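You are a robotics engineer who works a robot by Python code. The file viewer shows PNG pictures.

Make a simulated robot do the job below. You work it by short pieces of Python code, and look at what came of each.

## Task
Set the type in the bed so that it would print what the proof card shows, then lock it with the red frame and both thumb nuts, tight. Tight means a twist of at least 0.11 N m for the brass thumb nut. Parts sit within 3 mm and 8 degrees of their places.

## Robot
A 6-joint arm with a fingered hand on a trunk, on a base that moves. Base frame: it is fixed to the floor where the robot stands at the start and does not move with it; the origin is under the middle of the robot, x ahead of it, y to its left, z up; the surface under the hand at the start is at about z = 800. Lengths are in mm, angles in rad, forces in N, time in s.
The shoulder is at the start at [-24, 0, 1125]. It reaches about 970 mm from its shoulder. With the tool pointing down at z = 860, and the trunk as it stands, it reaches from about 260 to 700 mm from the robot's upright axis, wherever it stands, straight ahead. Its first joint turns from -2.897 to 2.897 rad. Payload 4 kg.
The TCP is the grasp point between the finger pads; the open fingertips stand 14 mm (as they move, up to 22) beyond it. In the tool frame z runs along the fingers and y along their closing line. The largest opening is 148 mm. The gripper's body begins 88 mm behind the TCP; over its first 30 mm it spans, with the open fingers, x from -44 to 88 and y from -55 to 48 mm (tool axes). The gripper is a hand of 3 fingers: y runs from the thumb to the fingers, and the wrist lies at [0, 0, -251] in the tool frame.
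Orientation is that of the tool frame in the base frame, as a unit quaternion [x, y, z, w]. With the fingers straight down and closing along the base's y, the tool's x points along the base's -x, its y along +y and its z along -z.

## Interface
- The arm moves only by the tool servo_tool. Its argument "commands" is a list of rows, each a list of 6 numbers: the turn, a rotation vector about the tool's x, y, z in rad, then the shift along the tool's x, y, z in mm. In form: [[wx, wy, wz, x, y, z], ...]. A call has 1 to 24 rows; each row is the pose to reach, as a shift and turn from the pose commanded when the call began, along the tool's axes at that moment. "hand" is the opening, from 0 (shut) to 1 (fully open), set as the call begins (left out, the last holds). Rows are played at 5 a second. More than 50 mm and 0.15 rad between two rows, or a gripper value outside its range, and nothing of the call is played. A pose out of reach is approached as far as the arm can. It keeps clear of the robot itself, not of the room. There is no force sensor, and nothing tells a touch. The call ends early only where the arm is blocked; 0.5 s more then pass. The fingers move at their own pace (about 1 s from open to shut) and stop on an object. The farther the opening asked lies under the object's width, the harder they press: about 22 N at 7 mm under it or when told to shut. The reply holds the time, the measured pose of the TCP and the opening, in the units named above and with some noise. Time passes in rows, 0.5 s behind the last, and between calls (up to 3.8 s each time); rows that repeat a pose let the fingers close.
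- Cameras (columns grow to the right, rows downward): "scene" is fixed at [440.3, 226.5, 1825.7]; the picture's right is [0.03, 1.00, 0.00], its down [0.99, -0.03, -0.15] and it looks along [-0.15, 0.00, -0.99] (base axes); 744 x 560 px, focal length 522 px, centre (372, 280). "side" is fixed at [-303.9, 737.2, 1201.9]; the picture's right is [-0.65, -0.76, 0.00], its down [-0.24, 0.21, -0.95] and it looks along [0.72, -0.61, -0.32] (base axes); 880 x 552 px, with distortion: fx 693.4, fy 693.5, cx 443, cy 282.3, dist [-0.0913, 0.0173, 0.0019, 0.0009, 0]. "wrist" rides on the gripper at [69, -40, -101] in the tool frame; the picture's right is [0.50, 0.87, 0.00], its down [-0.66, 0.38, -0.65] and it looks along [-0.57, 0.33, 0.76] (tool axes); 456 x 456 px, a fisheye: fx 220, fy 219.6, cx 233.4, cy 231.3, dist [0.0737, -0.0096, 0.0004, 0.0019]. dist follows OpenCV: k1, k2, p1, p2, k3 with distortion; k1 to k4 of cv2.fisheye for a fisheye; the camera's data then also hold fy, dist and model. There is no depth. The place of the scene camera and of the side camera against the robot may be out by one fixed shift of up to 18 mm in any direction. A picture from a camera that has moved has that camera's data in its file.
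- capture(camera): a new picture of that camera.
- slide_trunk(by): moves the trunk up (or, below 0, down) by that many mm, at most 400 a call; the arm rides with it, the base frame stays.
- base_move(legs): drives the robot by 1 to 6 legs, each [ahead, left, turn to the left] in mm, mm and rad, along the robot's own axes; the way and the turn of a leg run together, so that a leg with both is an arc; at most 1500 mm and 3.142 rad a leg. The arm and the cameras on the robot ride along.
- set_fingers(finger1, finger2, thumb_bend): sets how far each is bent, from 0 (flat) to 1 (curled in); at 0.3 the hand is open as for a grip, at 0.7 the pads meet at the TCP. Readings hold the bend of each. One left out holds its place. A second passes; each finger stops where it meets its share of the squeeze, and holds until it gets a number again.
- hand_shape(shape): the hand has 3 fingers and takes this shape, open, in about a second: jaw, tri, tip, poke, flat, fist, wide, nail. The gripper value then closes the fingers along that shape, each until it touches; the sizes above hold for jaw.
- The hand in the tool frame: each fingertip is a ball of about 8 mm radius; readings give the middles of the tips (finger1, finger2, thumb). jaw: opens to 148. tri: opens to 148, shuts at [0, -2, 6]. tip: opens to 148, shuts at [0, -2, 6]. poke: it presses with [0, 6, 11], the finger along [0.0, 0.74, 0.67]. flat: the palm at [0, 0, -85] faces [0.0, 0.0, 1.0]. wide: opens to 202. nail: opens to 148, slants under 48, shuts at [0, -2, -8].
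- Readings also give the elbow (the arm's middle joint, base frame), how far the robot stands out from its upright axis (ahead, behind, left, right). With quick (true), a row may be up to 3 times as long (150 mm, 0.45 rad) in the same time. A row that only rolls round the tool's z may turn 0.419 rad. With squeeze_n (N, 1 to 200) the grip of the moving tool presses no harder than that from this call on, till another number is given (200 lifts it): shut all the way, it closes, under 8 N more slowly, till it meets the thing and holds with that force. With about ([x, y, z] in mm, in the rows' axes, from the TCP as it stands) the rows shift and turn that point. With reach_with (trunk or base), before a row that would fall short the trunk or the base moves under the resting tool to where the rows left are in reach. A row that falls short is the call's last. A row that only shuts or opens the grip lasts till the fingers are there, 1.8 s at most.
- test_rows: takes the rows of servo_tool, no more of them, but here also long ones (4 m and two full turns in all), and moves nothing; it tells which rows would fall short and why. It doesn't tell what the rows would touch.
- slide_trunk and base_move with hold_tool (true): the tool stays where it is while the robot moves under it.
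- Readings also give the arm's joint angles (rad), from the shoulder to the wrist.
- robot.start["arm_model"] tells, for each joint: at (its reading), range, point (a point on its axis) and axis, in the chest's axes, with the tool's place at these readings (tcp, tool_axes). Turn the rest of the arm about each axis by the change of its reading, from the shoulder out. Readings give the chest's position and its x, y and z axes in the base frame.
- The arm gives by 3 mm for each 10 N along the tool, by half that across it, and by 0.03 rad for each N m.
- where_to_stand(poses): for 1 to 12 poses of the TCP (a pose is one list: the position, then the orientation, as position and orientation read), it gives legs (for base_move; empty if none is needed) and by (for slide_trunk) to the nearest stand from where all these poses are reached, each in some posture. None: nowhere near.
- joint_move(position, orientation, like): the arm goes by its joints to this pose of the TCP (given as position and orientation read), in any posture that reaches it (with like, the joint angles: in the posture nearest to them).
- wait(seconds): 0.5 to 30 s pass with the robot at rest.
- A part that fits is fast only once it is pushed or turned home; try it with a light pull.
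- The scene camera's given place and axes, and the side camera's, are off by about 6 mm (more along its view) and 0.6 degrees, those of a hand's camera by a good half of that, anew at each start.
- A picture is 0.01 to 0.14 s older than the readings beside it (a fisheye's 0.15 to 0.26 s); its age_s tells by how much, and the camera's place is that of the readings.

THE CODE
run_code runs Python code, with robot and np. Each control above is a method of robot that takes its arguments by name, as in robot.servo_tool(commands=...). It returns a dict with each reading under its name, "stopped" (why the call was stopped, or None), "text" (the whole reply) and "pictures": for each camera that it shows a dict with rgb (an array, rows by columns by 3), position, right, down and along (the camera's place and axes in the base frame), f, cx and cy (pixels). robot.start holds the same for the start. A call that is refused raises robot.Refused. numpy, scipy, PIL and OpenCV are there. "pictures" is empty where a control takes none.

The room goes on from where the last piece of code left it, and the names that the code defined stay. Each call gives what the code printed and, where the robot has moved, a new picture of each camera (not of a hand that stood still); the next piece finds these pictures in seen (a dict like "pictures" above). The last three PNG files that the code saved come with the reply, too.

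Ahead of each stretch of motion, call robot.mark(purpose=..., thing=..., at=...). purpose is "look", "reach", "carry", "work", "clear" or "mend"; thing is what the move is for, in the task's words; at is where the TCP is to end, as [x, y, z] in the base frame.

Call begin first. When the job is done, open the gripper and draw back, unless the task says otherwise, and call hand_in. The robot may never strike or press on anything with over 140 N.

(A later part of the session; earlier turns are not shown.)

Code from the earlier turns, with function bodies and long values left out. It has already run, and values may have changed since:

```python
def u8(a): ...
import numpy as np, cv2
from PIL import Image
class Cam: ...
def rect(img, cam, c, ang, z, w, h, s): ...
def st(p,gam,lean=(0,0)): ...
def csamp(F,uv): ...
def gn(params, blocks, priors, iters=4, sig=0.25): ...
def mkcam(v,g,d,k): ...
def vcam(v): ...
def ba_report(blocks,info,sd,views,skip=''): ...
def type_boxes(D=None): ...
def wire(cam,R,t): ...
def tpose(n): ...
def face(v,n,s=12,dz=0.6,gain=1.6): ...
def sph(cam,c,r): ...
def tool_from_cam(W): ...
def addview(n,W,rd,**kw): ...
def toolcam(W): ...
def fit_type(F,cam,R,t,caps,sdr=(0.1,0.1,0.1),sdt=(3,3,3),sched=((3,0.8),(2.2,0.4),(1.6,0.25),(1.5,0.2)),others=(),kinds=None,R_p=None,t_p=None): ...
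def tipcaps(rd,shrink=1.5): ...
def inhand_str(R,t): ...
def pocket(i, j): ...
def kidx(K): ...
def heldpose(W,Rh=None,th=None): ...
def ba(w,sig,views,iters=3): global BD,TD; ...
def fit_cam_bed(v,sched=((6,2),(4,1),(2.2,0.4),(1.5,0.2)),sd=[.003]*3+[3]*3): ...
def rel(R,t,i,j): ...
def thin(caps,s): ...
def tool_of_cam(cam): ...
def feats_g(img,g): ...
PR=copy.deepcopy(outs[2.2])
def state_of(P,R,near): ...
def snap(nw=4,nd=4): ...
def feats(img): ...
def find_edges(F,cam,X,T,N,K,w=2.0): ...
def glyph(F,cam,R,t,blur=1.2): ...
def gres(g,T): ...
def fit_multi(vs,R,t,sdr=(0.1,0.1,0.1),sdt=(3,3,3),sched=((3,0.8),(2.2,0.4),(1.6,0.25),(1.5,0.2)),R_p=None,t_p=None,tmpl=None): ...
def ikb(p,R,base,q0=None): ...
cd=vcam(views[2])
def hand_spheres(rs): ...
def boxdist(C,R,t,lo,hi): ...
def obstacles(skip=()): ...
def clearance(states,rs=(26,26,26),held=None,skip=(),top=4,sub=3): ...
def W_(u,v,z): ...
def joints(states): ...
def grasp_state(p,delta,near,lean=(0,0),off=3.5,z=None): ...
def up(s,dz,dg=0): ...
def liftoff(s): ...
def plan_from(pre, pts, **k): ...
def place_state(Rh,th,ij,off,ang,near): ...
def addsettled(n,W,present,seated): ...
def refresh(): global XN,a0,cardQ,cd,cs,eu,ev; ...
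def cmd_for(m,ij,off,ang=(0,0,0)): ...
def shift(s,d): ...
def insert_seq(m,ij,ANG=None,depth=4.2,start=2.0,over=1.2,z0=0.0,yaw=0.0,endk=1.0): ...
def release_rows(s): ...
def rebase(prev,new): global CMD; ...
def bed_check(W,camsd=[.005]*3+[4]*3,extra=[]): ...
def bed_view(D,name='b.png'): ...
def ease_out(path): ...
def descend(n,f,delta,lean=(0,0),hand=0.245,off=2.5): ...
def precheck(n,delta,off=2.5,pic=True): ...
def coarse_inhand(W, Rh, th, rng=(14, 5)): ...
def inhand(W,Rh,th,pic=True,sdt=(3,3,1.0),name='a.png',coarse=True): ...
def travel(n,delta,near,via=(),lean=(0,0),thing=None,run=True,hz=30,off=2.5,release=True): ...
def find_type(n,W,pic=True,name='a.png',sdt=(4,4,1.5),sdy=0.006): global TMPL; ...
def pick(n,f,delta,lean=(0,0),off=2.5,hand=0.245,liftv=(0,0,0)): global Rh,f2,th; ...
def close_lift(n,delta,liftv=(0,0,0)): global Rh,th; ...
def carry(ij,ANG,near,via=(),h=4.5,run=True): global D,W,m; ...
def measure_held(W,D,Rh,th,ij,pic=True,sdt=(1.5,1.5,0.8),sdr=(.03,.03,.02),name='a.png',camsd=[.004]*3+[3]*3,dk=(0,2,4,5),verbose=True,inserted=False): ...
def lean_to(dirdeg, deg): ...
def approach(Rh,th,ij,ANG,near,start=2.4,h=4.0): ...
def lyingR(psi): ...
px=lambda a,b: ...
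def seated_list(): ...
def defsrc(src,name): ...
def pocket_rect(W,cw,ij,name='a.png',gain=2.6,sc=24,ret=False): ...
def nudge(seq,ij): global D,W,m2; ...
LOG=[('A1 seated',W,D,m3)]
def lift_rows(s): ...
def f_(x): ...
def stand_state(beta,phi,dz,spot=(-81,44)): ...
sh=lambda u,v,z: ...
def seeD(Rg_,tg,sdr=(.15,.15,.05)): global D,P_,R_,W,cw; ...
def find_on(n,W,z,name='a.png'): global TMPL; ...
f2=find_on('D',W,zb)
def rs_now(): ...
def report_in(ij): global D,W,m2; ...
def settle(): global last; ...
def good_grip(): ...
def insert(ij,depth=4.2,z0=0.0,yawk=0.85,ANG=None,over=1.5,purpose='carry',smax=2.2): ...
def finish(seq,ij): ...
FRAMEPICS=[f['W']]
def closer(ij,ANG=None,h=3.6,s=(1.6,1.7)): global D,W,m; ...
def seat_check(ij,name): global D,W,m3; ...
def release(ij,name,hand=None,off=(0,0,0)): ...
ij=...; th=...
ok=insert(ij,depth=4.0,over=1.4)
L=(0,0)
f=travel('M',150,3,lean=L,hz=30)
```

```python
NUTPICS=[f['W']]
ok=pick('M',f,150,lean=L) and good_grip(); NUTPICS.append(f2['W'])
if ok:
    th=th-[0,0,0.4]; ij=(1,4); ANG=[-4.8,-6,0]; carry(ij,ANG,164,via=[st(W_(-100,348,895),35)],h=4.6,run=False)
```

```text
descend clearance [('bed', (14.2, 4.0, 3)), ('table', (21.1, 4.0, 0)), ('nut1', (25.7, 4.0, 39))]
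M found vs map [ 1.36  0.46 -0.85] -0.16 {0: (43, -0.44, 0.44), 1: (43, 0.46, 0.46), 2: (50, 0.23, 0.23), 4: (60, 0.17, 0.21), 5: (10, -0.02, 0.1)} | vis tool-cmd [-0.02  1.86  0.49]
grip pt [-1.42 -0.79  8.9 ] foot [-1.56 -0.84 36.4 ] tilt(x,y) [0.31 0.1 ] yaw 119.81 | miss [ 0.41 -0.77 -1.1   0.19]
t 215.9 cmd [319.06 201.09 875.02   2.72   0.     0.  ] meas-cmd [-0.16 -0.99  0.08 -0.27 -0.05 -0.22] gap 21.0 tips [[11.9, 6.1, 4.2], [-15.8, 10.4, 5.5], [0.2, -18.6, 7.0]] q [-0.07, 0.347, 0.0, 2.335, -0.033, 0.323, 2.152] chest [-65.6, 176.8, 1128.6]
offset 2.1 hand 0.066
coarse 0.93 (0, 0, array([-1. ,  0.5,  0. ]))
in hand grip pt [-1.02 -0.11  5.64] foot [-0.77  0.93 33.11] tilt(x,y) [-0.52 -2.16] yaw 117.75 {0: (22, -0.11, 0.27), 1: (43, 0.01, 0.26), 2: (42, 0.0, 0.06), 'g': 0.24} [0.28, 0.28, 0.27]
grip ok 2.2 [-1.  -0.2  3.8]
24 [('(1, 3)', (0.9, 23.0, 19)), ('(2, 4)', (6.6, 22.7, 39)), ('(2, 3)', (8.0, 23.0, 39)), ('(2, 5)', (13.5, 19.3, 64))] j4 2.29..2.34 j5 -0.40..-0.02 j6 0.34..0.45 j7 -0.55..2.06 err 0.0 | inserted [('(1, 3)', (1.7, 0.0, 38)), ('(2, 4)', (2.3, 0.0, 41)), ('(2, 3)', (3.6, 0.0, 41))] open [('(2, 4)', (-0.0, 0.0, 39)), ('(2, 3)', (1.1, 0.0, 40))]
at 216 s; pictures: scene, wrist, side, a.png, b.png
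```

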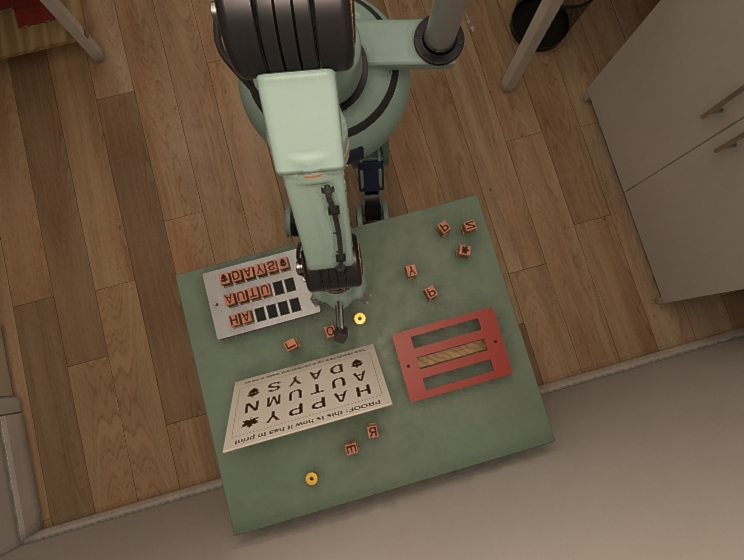

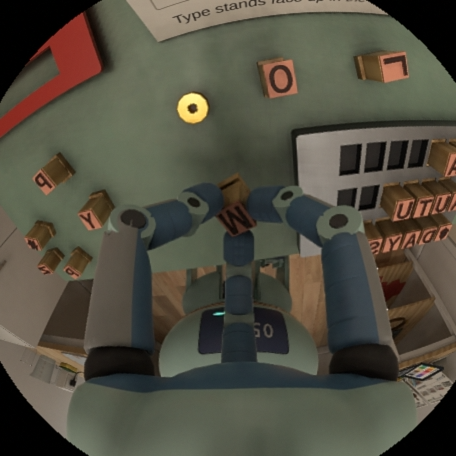

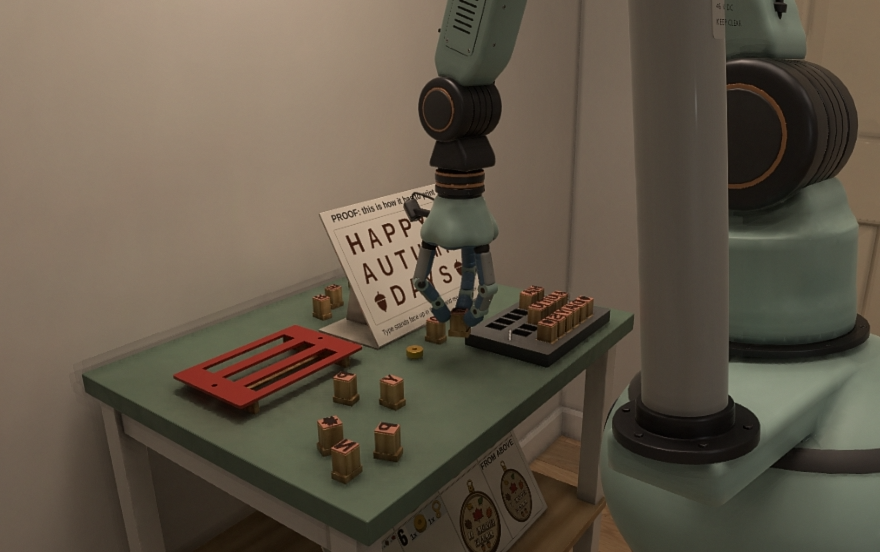

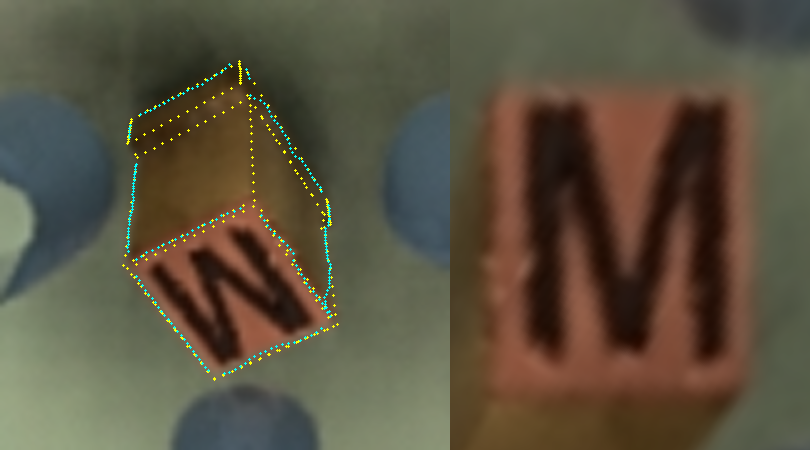

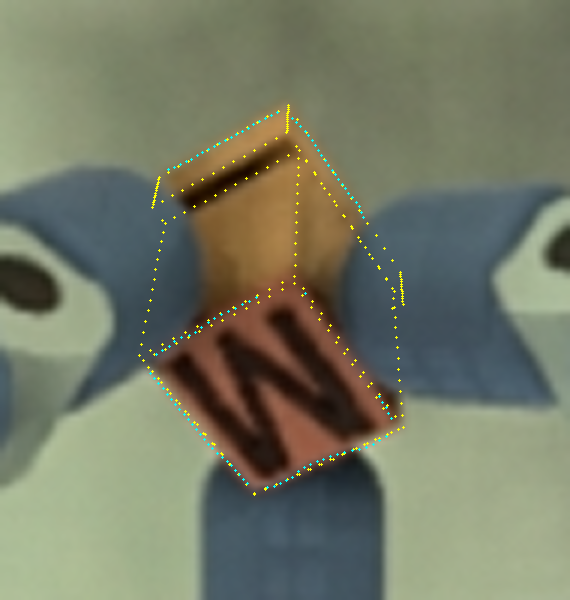

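```python
carry(ij,ANG,164,via=[st(W_(-100,348,895),35)],h=4.6)
```

```text
24 [('(1, 3)', (0.9, 23.0, 19)), ('(2, 4)', (6.6, 22.7, 39)), ('(2, 3)', (8.0, 23.0, 39)), ('(2, 5)', (13.5, 19.3, 64))] j4 2.29..2.34 j5 -0.40..-0.02 j6 0.34..0.45 j7 -0.55..2.06 err 0.0 | inserted [('(1, 3)', (1.7, 0.0, 38)), ('(2, 4)', (2.3, 0.0, 41)), ('(2, 3)', (3.6, 0.0, 41))] open [('(2, 4)', (-0.0, 0.0, 39)), ('(2, 3)', (1.1, 0.0, 40))]
t 221.3 cmd [306.85  84.67 857.87 161.77  -8.81   4.47] meas-cmd [-0.35 -0.17  0.73 -0.27  0.01 -0.25] gap 21.7 tips [[11.9, 6.1, 4.2], [-16.9, 8.5, 6.4], [0.2, -18.6, 7.0]] q [0.147, 0.417, 0.0, 2.297, -0.403, 0.374, -0.492] chest [-65.6, 176.8, 1128.6]
bedfit n 205 mad 0.06 sd [0.43 0.42 0.1 ] vis-cmd [-0.55  0.02  0.54] | rel [ 1.89 -2.89  4.92] ang [-5.73 -6.47 -4.25] sd [0.1  0.2  0.11]
    grip pt [-1.9   0.12  5.54] foot [-1.41  0.47 33.04] tilt(x,y) [-1.02 -0.74] yaw 121.67 [{0: (28, -0.31, 0.34), 1: (20, 0.36, 0.45), 2: (1, -0.13, 0.13), 6: (8, -0.11, 0.11), 7: (21, -0.0, 0.04), 'g': 0.24}, {4: (3, -0.02, 0.38), 5: (3, 0.14, 0.14), 7: (18, -0.01, 0.03)}]
at 221 s; pictures: scene, wrist, side, a.png
```

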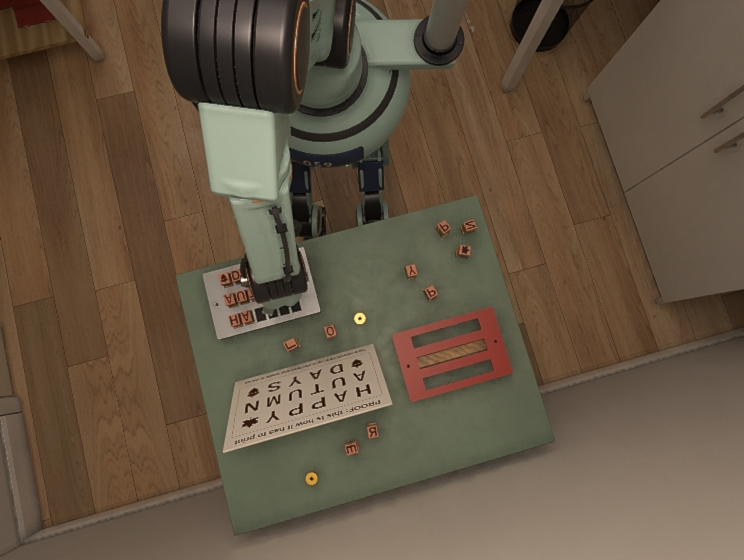

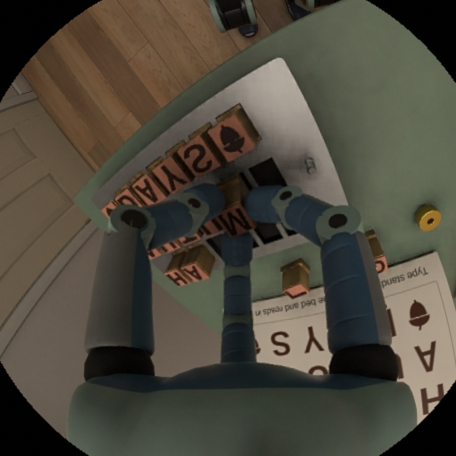

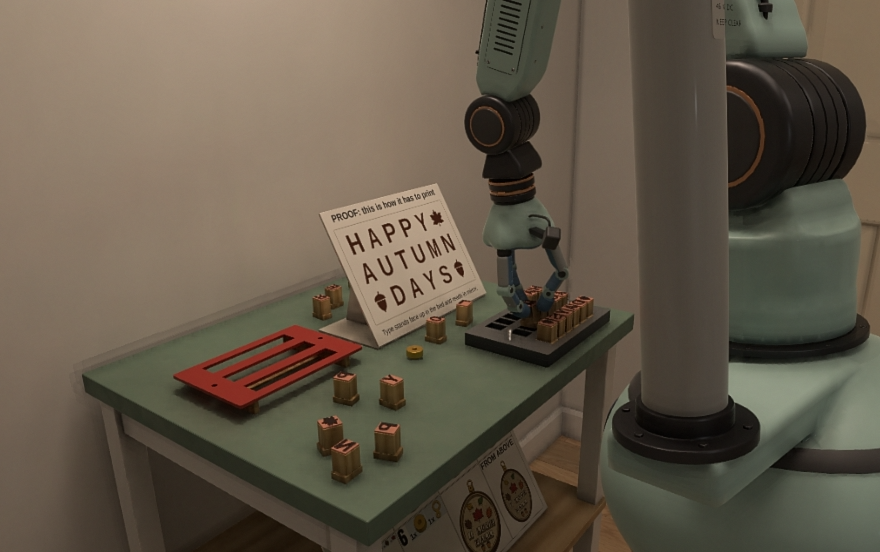

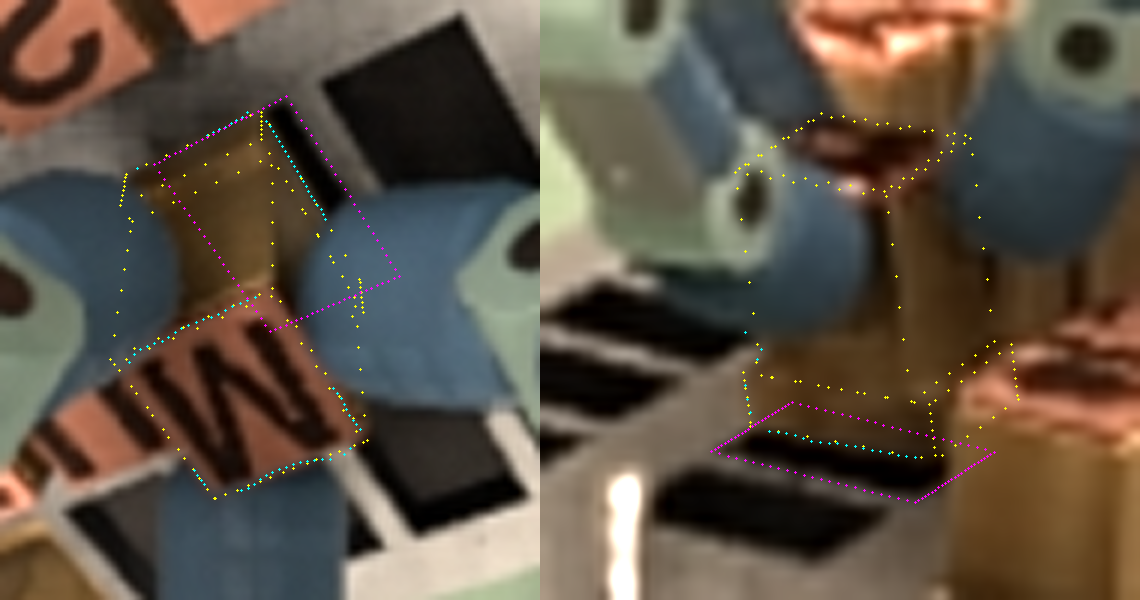

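```python
ok=insert(ij,depth=4.0,over=1.4,yawk=0.8)
if ok: release(ij,'M',off=(0.8,-0.3,0.8))
```

```text
j4 2.29..2.30 j5 -0.43..-0.42 j6 0.36..0.37 j7 -0.54..-0.52 err 0.0
t 223.8 cmd [309.08  87.39 848.95 165.18  -8.95   4.16] meas-cmd [-0.98 -1.79 -0.05  0.08 -0.16 -0.05] gap 21.9 tips [[11.8, 6.1, 4.6], [-16.9, 8.5, 6.4], [-0.1, -18.1, 5.0]] q [0.138, 0.447, 0.0, 2.292, -0.442, 0.353, -0.506] chest [-65.7, 176.8, 1128.6]
bedfit n 203 mad 0.05 sd [0.31 0.38 0.08] vis-cmd [-0.33 -0.82 -0.25] | rel [ 1.23 -0.3  -4.82] ang [-7.05 -7.03 -0.45] sd [0.88 0.65 0.67]
    grip pt [-2.2   0.14  5.7 ] foot [-1.6  -0.11 33.19] tilt(x,y) [-1.25  0.51] yaw 121.50 [{0: (22, -0.61, 0.61), 1: (25, 0.55, 0.55), 'g': 0.32}, {4: (5, -0.07, 0.07)}]
depth 4.8 rigid-hand estimate [ 0.8  0.1 -4.8] arm pushed up by -0.8 slip [-0.2 -0.6  0.2]
t 225.2 cmd [308.98  86.55 849.75 165.18  -8.95   4.16] meas-cmd [-0.88 -1.55 -0.85  0.08 -0.16 -0.05] gap 33.6 tips [[21.6, 11.9, 5.9], [-21.9, 12.0, 6.0], [0.4, -23.9, 6.0]] q [0.141, 0.443, 0.0, 2.292, -0.44, 0.353, -0.513] chest [-65.6, 176.8, 1128.6]
bedfit n 223 mad 0.06 sd [0.29 0.38 0.08] vis-cmd [-0.24 -0.97 -0.05] | rel [-0.49 -0.14 -7.12] ang [-0.13  0.75 -0.  ] sd [0.88 0.82 0.86]
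    grip pt [-1.36 -2.37  8.98] foot [ 0.7   2.12 36.03] tilt(x,y) [-4.3  -9.37] yaw 121.57 [{0: (38, -0.38, 0.38), 1: (21, 0.46, 0.46), 'g': 0.38}, {}]
seated [-0.49 -0.14 -7.12] finger gap across [27.5, 26.3, 25.6]
at 225 s; pictures: scene, wrist, side, b.png, c.png
```

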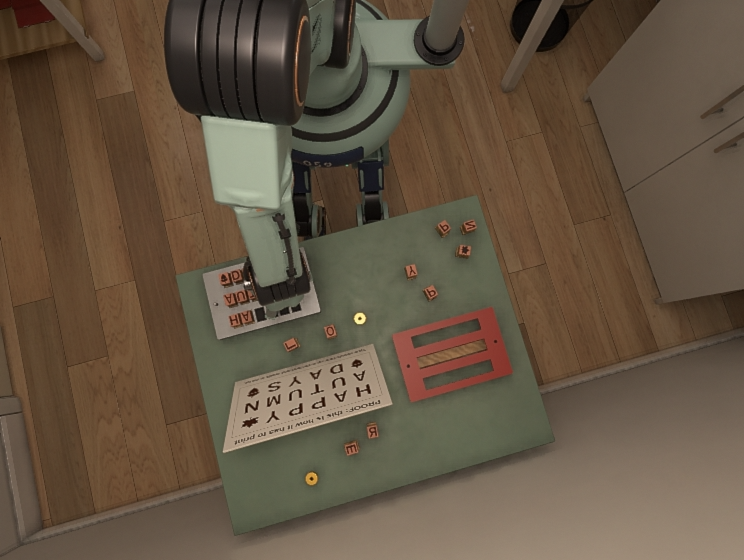

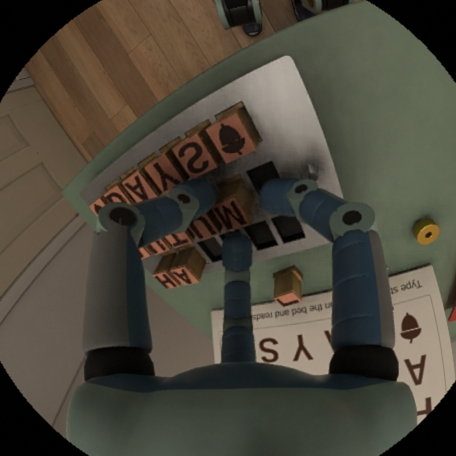

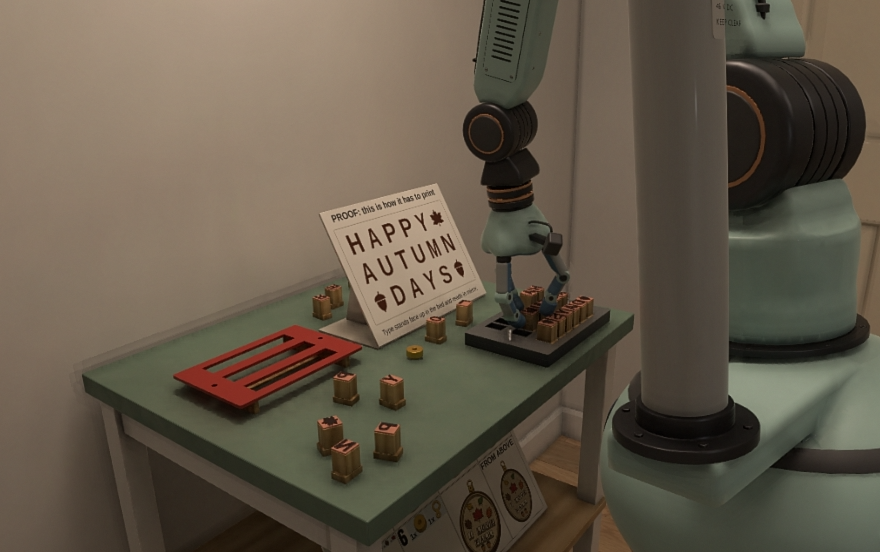

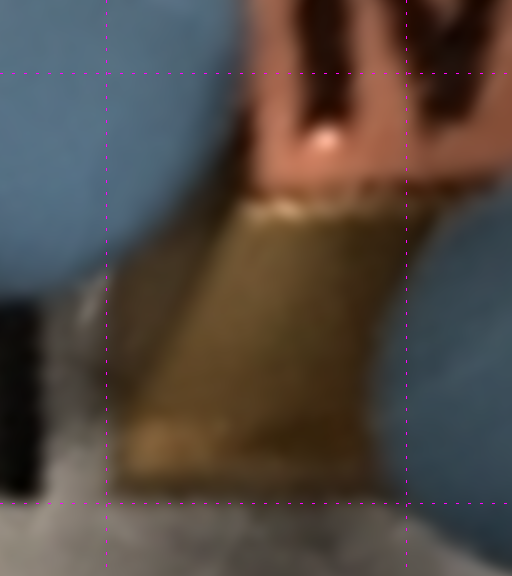

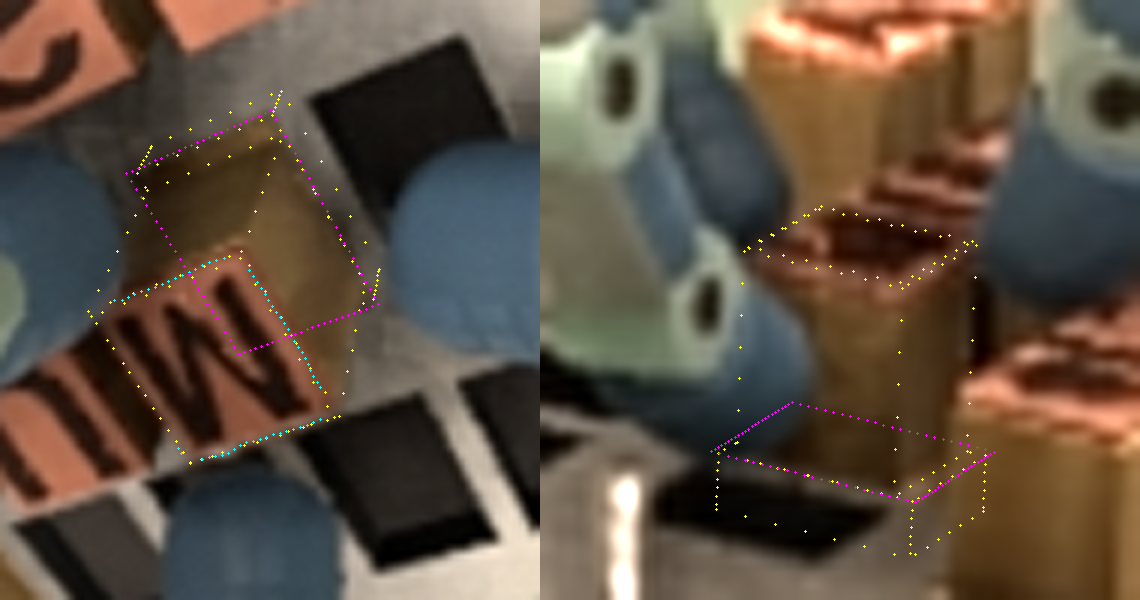

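```python
THING='type N'; L=(0,0); GRIP=30.4
travel('N',30,137,lean=L,hz=28,run=False,via=[st(W_(-200,318,895),150,lean_to(30,2))])
Rn=np.array([[0,1,0],[1,0,0],[0,0,-1.]])
for A in ([-4,-6,0],[-4,-4,0],[-4,-8,0]):
    for dep in (3.2,4):
        fin=place_state(Rn,np.array([0,0.4,33.3]),(1,5),[0,0,-dep],A,44); print(A,dep,clearance([fin],(18.3,18,15.5),skip=['bed'],top=3),clearance([fin],(22.5,)*3,skip=['bed'],top=2))
```

```text
N gamma 138 16 [('(1, 4)', (18.0, 0.0, 19)), ('(1, 3)', (18.6, 0.0, 19)), ('N', (19.2, 14.0, 19)), ('(2, 4)', (19.7, 0.0, 38))] j4 2.29..2.45 j5 -0.40..-0.04 j6 0.33..0.39 j7 -0.92..0.87 err 0.0 | grasp [('leaf', (6.8, 1.0, 23)), ('P2', (12.8, 1.0, 21)), ('Y1', (81.1, 1.0, 29))]
[-4, -6, 0] 3.2 [('(1, 4)', (0.5, 0.0, 19)), ('stud-1', (1.7, 0.0, 39)), ('(2, 5)', (2.8, 0.0, 22))] [('stud-1', (-1.8, 0.0, 38)), ('(1, 4)', (1.0, 0.0, 19))]
[-4, -6, 0] 4 [('(1, 4)', (0.5, 0.0, 19)), ('stud-1', (1.0, 0.0, 39)), ('(2, 5)', (2.2, 0.0, 22))] [('stud-1', (-2.6, 0.0, 38)), ('(2, 5)', (0.7, 0.0, 21))]
[-4, -4, 0] 3.2 [('(1, 4)', (-0.4, 0.0, 19)), ('(2, 5)', (2.6, 0.0, 22)), ('(2, 4)', (2.8, 0.0, 22))] [('stud-1', (-0.8, 0.0, 38)), ('(1, 4)', (0.4, 0.0, 19))]
[-4, -4, 0] 4 [('(1, 4)', (-0.4, 0.0, 19)), ('(2, 5)', (2.1, 0.0, 22)), ('stud-1', (2.2, 0.0, 39))] [('stud-1', (-1.5, 0.0, 38)), ('(1, 4)', (0.4, 0.0, 19))]
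[-4, -8, 0] 3.2 [('stud-1', (0.6, 0.0, 39)), ('(1, 4)', (1.5, 0.0, 19)), ('(2, 5)', (3.0, 0.0, 22))] [('stud-1', (-2.9, 0.0, 38)), ('(2, 5)', (1.3, 0.0, 21))]
[-4, -8, 0] 4 [('stud-1', (-0.1, 0.0, 39)), ('(1, 4)', (1.4, 0.0, 20)), ('(2, 5)', (2.4, 0.0, 22))] [('stud-1', (-3.7, 0.0, 38)), ('(2, 5)', (0.8, 0.0, 21))]
at 225 s; pictures: none, as the robot has not moved
```

```python
L=lean_to(25,2.5)
f=travel('N',30,137,lean=L,hz=28,via=[st(W_(-200,318,895),150,lean_to(30,2))])
```

```text
N gamma 138 16 [('(1, 4)', (18.0, 0.0, 19)), ('N', (18.6, 14.0, 0)), ('(1, 3)', (18.6, 0.0, 19)), ('(2, 4)', (19.7, 0.0, 38))] j4 2.29..2.44 j5 -0.40..-0.04 j6 0.36..0.42 j7 -0.92..0.77 err 0.0 | grasp [('leaf', (6.0, 1.0, 23)), ('P2', (13.0, 1.0, 21)), ('Y1', (80.7, 1.0, 29))]
t 228.6 cmd [193.64 451.49 864.92 137.61  -1.06   2.27] meas-cmd [ 1.56 -2.09  1.28 -0.05  0.03 -0.38] gap 33.7 tips [[21.6, 11.9, 5.9], [-21.9, 12.0, 6.0], [-0.3, -25.3, 5.7]] q [-0.862, 0.436, 0.0, 2.29, -0.241, 0.374, 0.777] chest [-65.6, 176.8, 1128.6]
N found vs map [-0.3   0.55  0.19] -0.47 {0: (28, -0.51, 0.55), 1: (40, -0.13, 0.16), 2: (51, 0.21, 0.46), 4: (60, -0.24, 0.28), 5: (10, -0.09, 0.14)} | vis tool-cmd [-0.33 -0.19  1.02]
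at 229 s; pictures: scene, wrist, side, a.png, b.png
```

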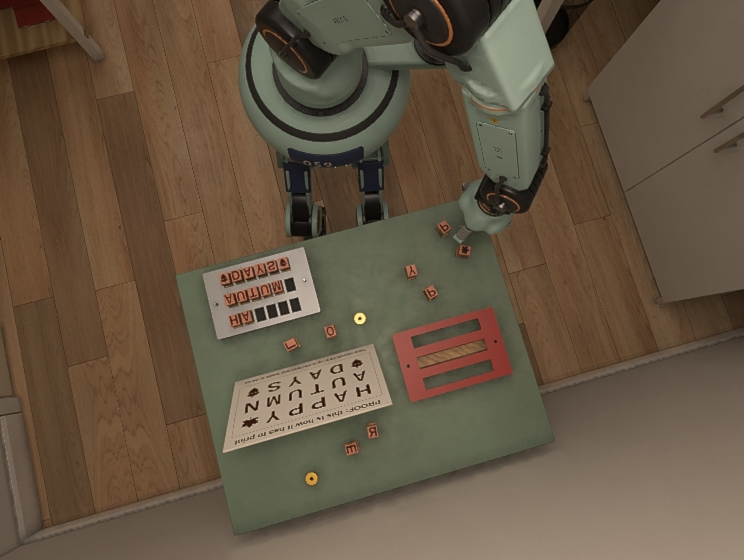

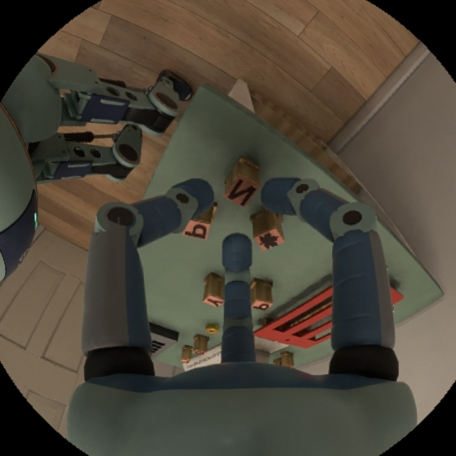

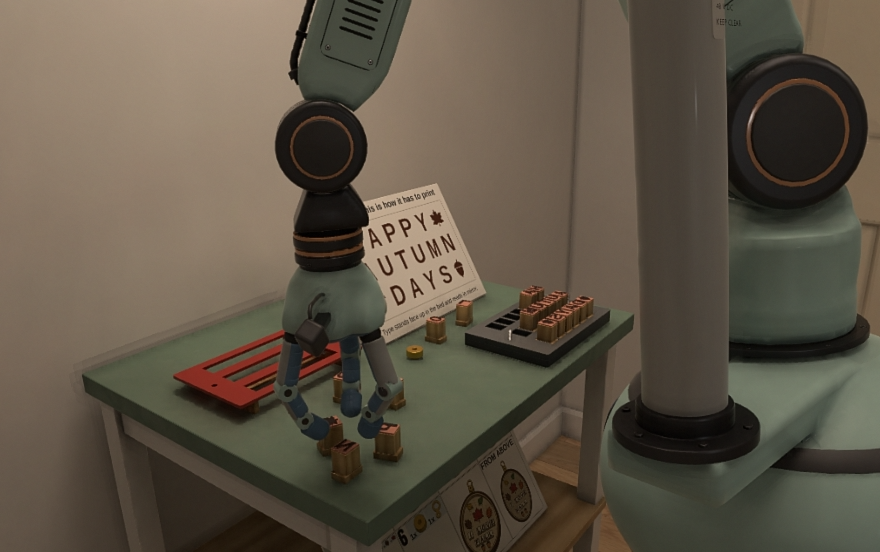

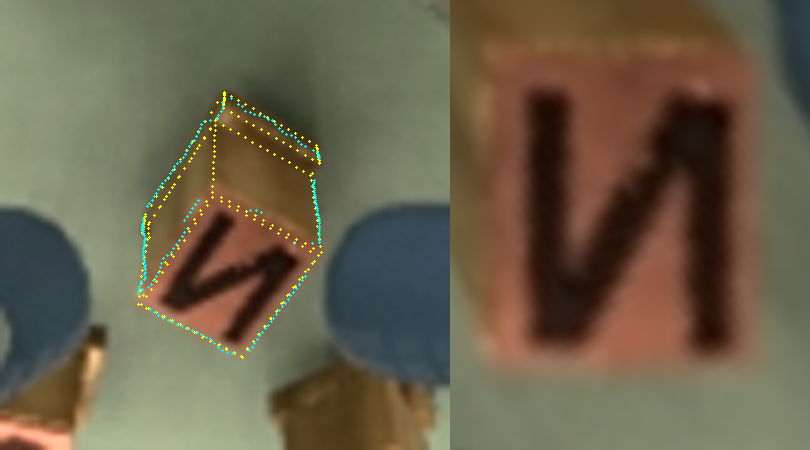

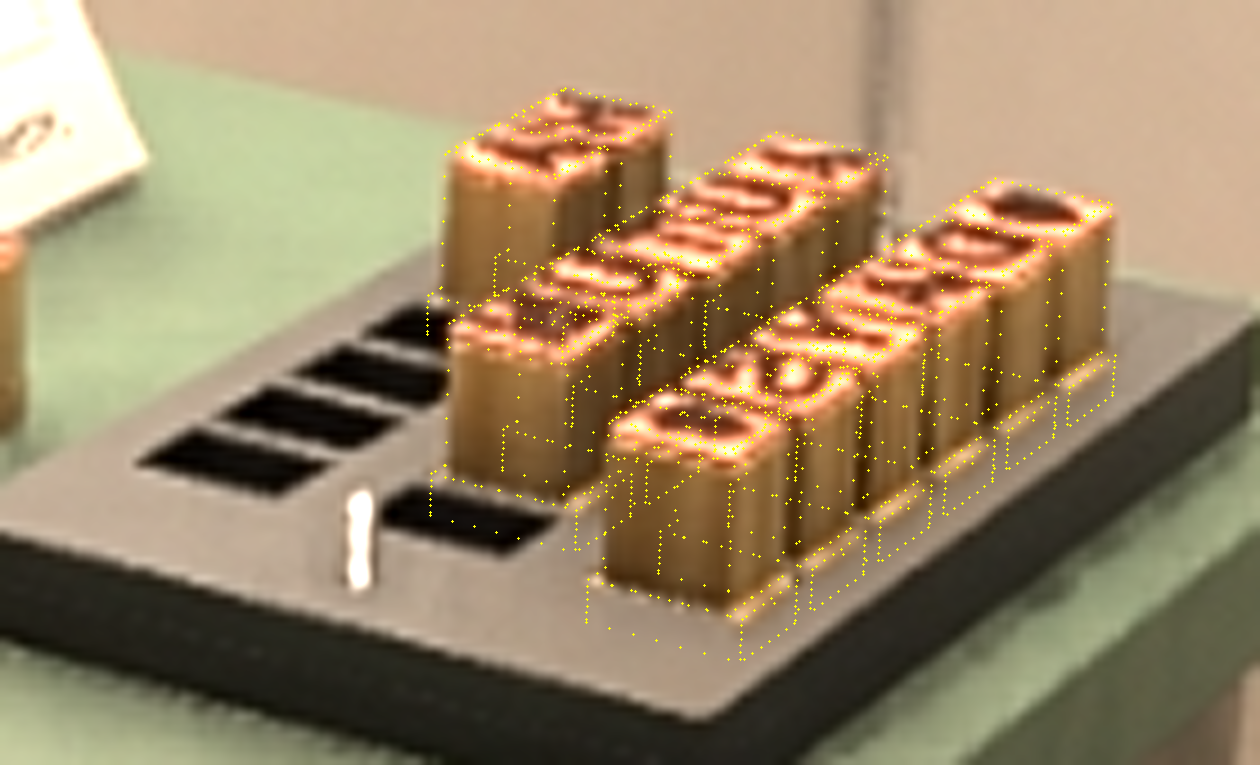

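```python
MS=[x for x in LOG if len(x)==4 and isinstance(x[3],dict) and 'th' in x[3]]
Dimg=np.mean([x[2]['rgb'].astype(float) for x in MS[:4] if x[0]!='x'],0)
rows=[]
for n in ['N','Y2','ac1','leaf','P2','Y1','P1','T','M']:
    R0_,t0=tpose(n); ims=[]
    for nm,nv,tv,hw,d0 in [('+y',[0,1,0],[-1,0,0],8.7,10.3),('-x',[-1,0,0],[0,-1,0],10.3,8.7),('-y',[0,-1,0],[1,0,0],8.7,10.3),('+x',[1,0,0],[0,1,0],10.3,8.7)]:
        nw=R0_@nv; vis=nw@(cd.t-t0)/np.linalg.norm((cd.t-t0)[:2]); a,z=np.meshgrid(np.linspace(-hw,hw,120),np.linspace(29,10,60))
        X=(a[...,None]*np.array(tv)+np.array(nv)*d0+z[...,None]*np.array([0,0,1.]))@R0_.T+t0; im=csamp(Dimg.astype(np.float32),cd.proj(X))
        im=(im-im.mean((0,1)))/im.mean()*350+[150,120,70] if vis>0.35 else im*0
        ims+=[im,np.full((60,10,3),255)]
    rows+=[np.hstack(ims),np.full((8,520,3),255)]
Image.fromarray(u8(np.vstack(rows))).resize((1040,1224)).save('a.png')
```

```text
at 229 s; pictures: a.png
```

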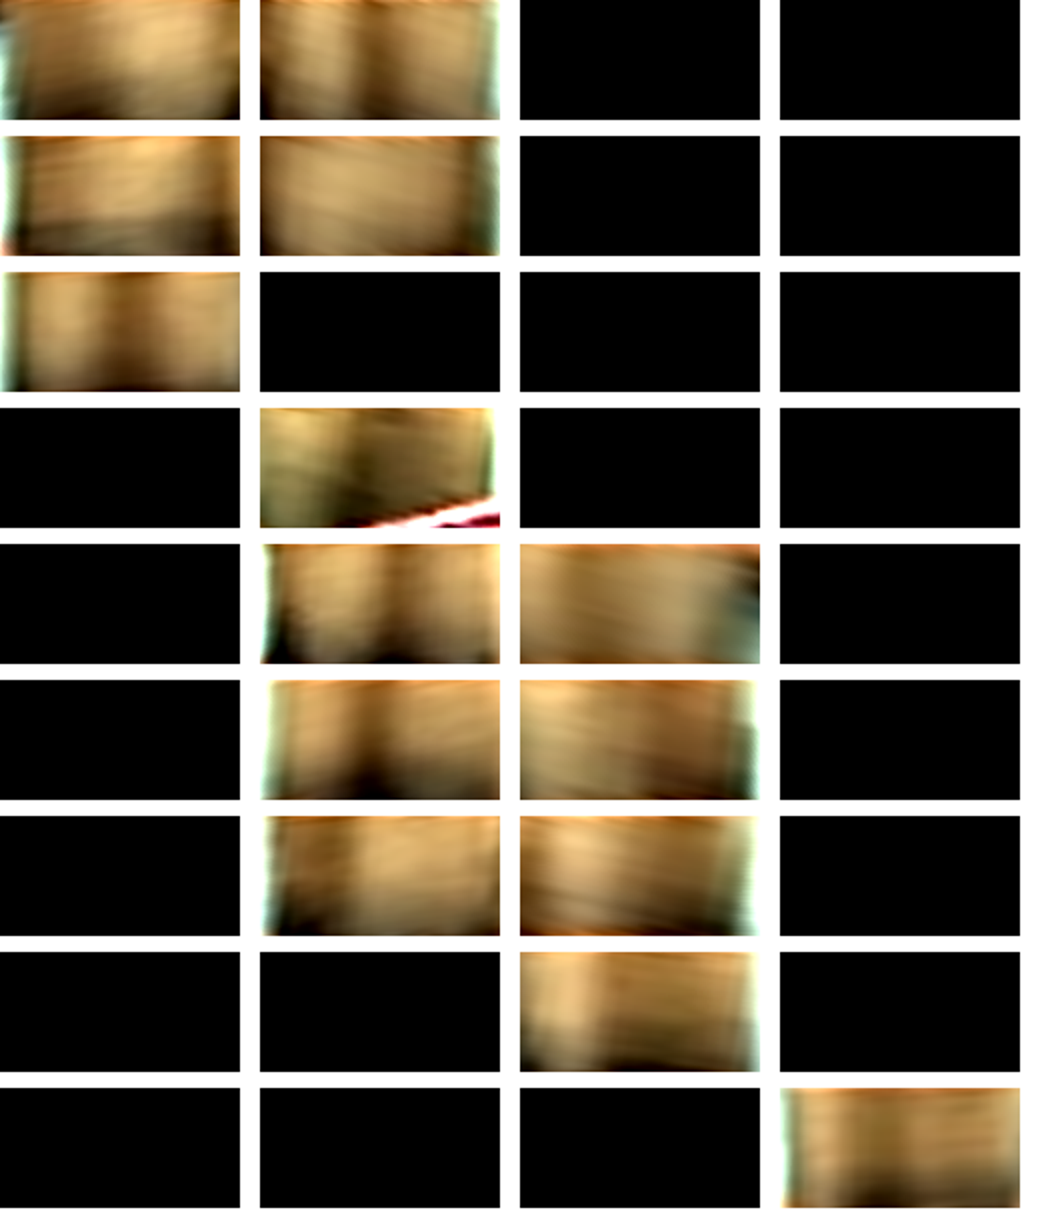

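```python
from PIL import ImageFont,ImageDraw
fnt=ImageFont.load_default(400); ims=[]
for ch in 'NMHS':
    im=Image.new('L',(600,600),0); ImageDraw.Draw(im).text((100,50),ch,font=fnt,fill=255,stroke_width=8); a=np.array(im.crop(im.getbbox()).resize((210,260)))[:,::-1].astype(float)
    print(ch,'asym',np.abs(a-a[::-1,::-1]).mean()/a.mean()); ims.append(np.stack([a,a[::-1,::-1],a[::-1,::-1]],-1))
settle(); W,_=snap(16,0); f=find_type('N',W,sdt=(4,4,0.3),pic=False); cam=mkcam(dict(c0=Cam(W),g='w'),PR['Gw'],np.zeros(6),PR['Kw'])
g=rect(W['rgb'],cam,f['tw'],np.radians(f['p'][2]-90),f['tw'][2]+33.3,21,26,10); ims.append(g*1.8)
Image.fromarray(u8(np.hstack(ims))).save('a.png')
```

```text
N asym 0.0022629885731055423
M asym 0.6471854456899427
H asym 0.04703616487812398
S asym 0.28076699712368464
N found vs map [-0.44  0.67  0.15] -0.35 {0: (28, -0.49, 0.49), 1: (41, -0.18, 0.23), 2: (52, 0.06, 0.36), 4: (60, -0.11, 0.2), 5: (10, -0.27, 0.27)} | vis tool-cmd [-0.32 -0.08  0.92]
at 229 s; pictures: scene, wrist, side, a.png
```

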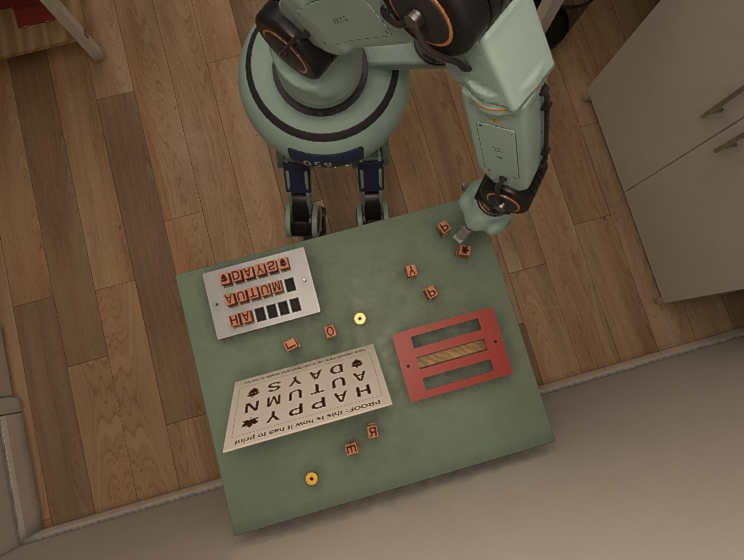

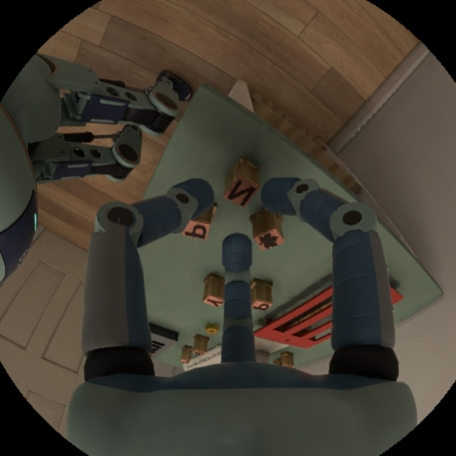

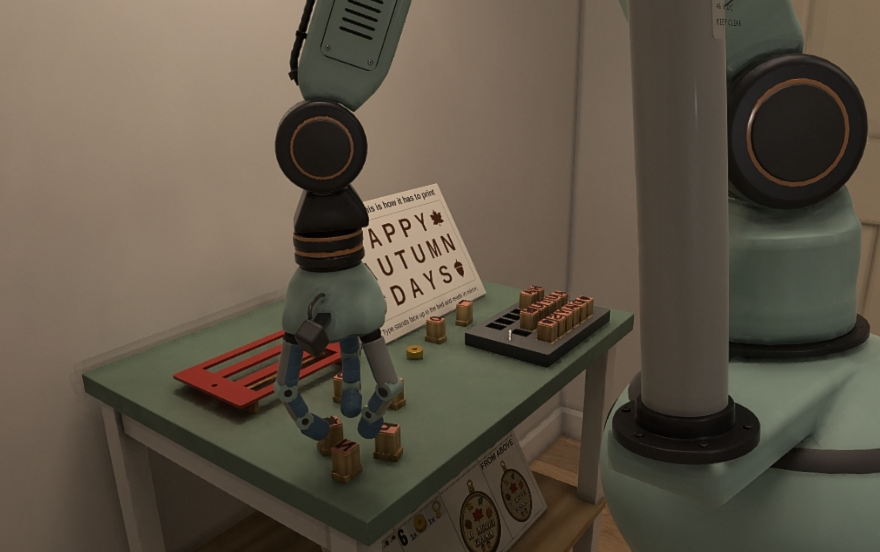

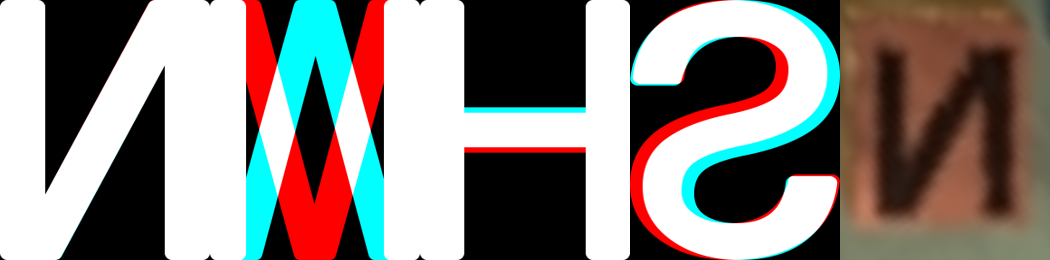

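```python
if pick('N',f,30,lean=L) and good_grip():
    th=th-[0,0,0.7]; ij=(1,5); ANG=[-3.8,-5.0,0]; carry(ij,ANG,44,via=[st(W_(-330,322,895),125,L),st(W_(-180,330,897),85,lean_to(40,3))],h=4.6)
```

```text
descend clearance [('leaf', (5.7, 4.0, 23)), ('P2', (13.1, 4.0, 21)), ('table', (20.8, 4.0, 0))]
N found vs map [-0.27  0.93 -0.58] -0.14 {0: (28, -0.12, 0.21), 1: (43, 0.33, 0.33), 2: (52, 0.26, 0.32), 4: (43, 0.08, 0.14), 5: (10, 0.24, 0.33)} | vis tool-cmd [ 0.6   0.03 -0.55]
grip pt [0.42 1.83 7.95] foot [ 0.62  2.81 35.43] tilt(x,y) [-0.4  -2.05] yaw -0.36 | miss [-0.74  0.15  0.88  0.36]
t 232.3 cmd [193.07 452.34 876.63 137.26  -1.06   2.27] meas-cmd [-0.37 -2.54 -0.53 -0.17  0.1  -0.28] gap 21.9 tips [[15.4, 7.2, 4.8], [-15.9, 7.1, 6.3], [0.0, -16.5, 4.4]] q [-0.871, 0.401, 0.0, 2.299, -0.227, 0.4, 0.778] chest [-65.6, 176.8, 1128.6]
offset 1.9 hand 0.068
coarse 0.93 (0, 0, array([-2.,  0.,  0.]))
in hand grip pt [0.15 0.44 6.84] foot [ 0.73  0.72 34.34] tilt(x,y) [-1.22 -0.6 ] yaw -1.38 {0: (25, 0.06, 0.19), 1: (35, -0.31, 0.41), 2: (46, -0.0, 0.09), 'g': 0.26} [0.28, 0.28, 0.29]
grip ok 1.4 [0.1 0.4 3.9]
17 [('(1, 4)', (1.0, 16.0, 0)), ('(2, 5)', (7.1, 15.7, 20)), ('(2, 4)', (8.0, 15.7, 21)), ('stud-1', (9.7, 16.0, 38))] j4 2.30..2.40 j5 -0.25..-0.15 j6 0.35..0.43 j7 0.76..1.46 err 0.0 | inserted [('(1, 4)', (0.7, 0.0, 19)), ('stud-1', (1.5, 0.0, 39)), ('(2, 5)', (2.4, 0.0, 22))] open [('stud-1', (-2.0, 0.0, 38)), ('(2, 5)', (-0.2, 0.0, 20))]
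t 236.4 cmd [301.37 105.35 858.95  42.62  -5.45   3.79] meas-cmd [-1.77 -2.15  0.55 -0.32  0.1  -0.1 ] gap 22.5 tips [[16.0, 8.3, 4.8], [-15.4, 8.0, 4.7], [0.6, -15.2, 4.5]] q [0.138, 0.396, 0.0, 2.327, -0.246, 0.347, 1.452] chest [-65.6, 176.8, 1128.6]
bedfit n 279 mad 0.06 sd [0.29 0.43 0.19] vis-cmd [-1.29  0.09  1.29] | rel [ 1.37 -3.97  6.14] ang [-4.62 -4.99 -0.46] sd [0.09 0.11 0.1 ]
    grip pt [0.21 1.04 5.96] foot [ 0.4   1.35 33.46] tilt(x,y) [-0.38 -0.64] yaw -1.36 [{0: (22, -0.03, 0.25), 2: (1, -0.04, 0.04), 6: (3, -0.05, 0.05), 7: (39, 0.01, 0.07), 'g': 0.25}, {4: (4, -0.16, 0.47), 5: (3, 0.34, 0.36), 7: (19, 0.04, 0.11)}]
at 236 s; pictures: scene, wrist, side, b.png, a.png
```

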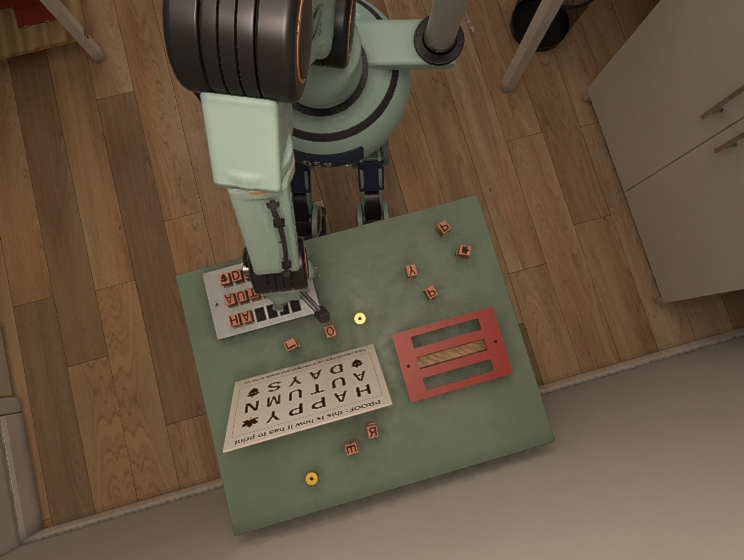

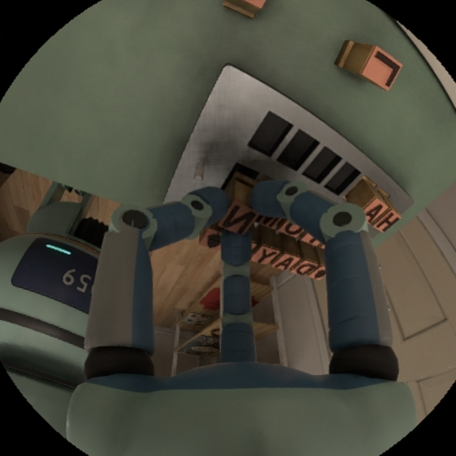

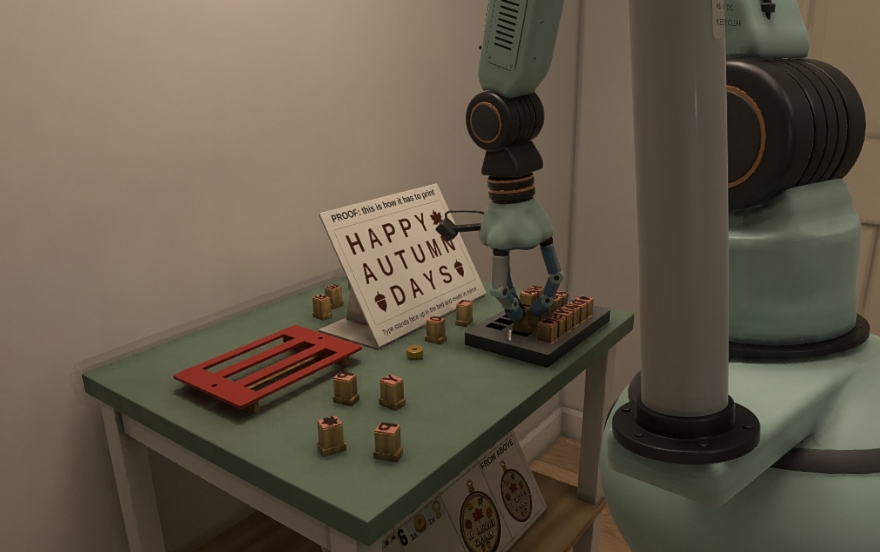

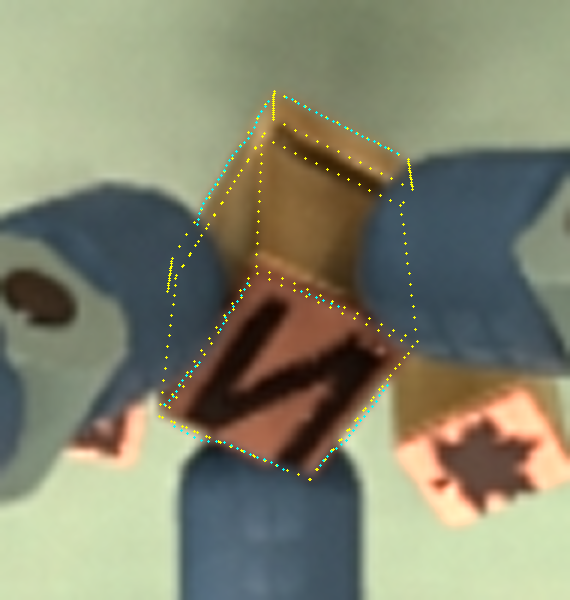

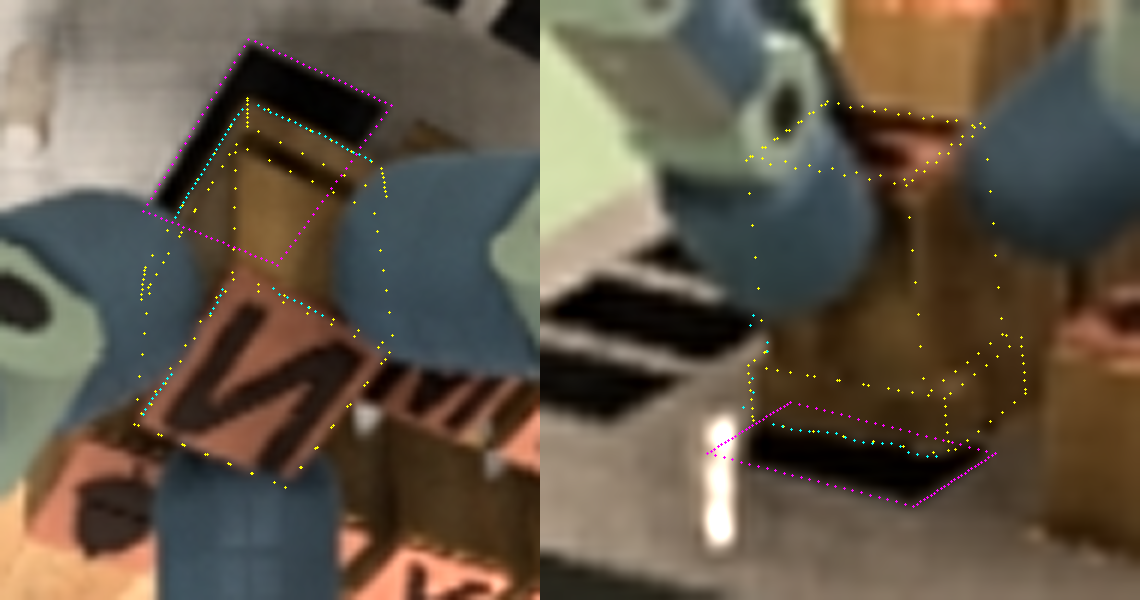

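```python
ok=insert(ij,depth=3.8,over=1.4)
if ok: release(ij,'N',hand=0.215,off=(1.2,-0.3,1.8))
```

```text
j4 2.31..2.32 j5 -0.27..-0.26 j6 0.33..0.34 j7 1.46..1.47 err 0.0
t 239.2 cmd [304.98 107.83 849.01  43.02  -5.47   3.77] meas-cmd [-0.68 -1.33  0.09 -0.13 -0.01 -0.24] gap 22.9 tips [[16.6, 8.4, 5.4], [-17.8, 7.9, 6.1], [0.2, -16.4, 5.0]] q [0.127, 0.433, 0.0, 2.313, -0.267, 0.326, 1.475] chest [-65.7, 176.8, 1128.6]
bedfit n 234 mad 0.07 sd [0.3  0.43 0.19] vis-cmd [-0.62  0.54 -0.05] | rel [ 0.18 -1.39 -6.6 ] ang [-6.31 -5.39  0.57] sd [0.58 0.49 0.47]
    grip pt [-1.15  1.34  7.66] foot [-1.76  1.84 35.15] tilt(x,y) [ 1.26 -1.05] yaw -1.97 [{0: (35, -0.22, 0.22), 1: (3, 0.06, 0.06), 'g': 0.25}, {4: (4, 0.2, 0.2)}]
depth 6.6 rigid-hand estimate [-0.4  0.9 -5.1] arm pushed up by -1.3 slip [-2.2  0.5  1.7]
t 240.9 cmd [304.98 106.59 850.81  43.02  -5.47   3.77] meas-cmd [-0.58 -2.09  0.19 -0.13 -0.01 -0.24] gap 32.6 tips [[20.7, 12.1, 5.9], [-21.4, 11.7, 6.1], [-0.4, -22.3, 5.3]] q [0.131, 0.426, 0.0, 2.313, -0.262, 0.332, 1.466] chest [-65.6, 176.7, 1128.6]
bedfit n 238 mad 0.06 sd [0.3  0.44 0.19] vis-cmd [-0.45  0.58  0.27] | rel [ 0.92 -2.02 -4.66] ang [0.08 4.21 0.64] sd [1.15 1.27 0.98]
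    grip pt [-4.56  5.56  8.26] foot [-2.27  1.39 35.34] tilt(x,y) [-4.79  8.68] yaw -1.83 [{0: (12, 0.14, 0.17), 'g': 0.89}, {}]
NOT SEATED [ 0.92 -2.02 -4.66] finger gap across [26.1, 24.0, 24.4]
at 241 s; pictures: scene, wrist, side, b.png, c.png
```

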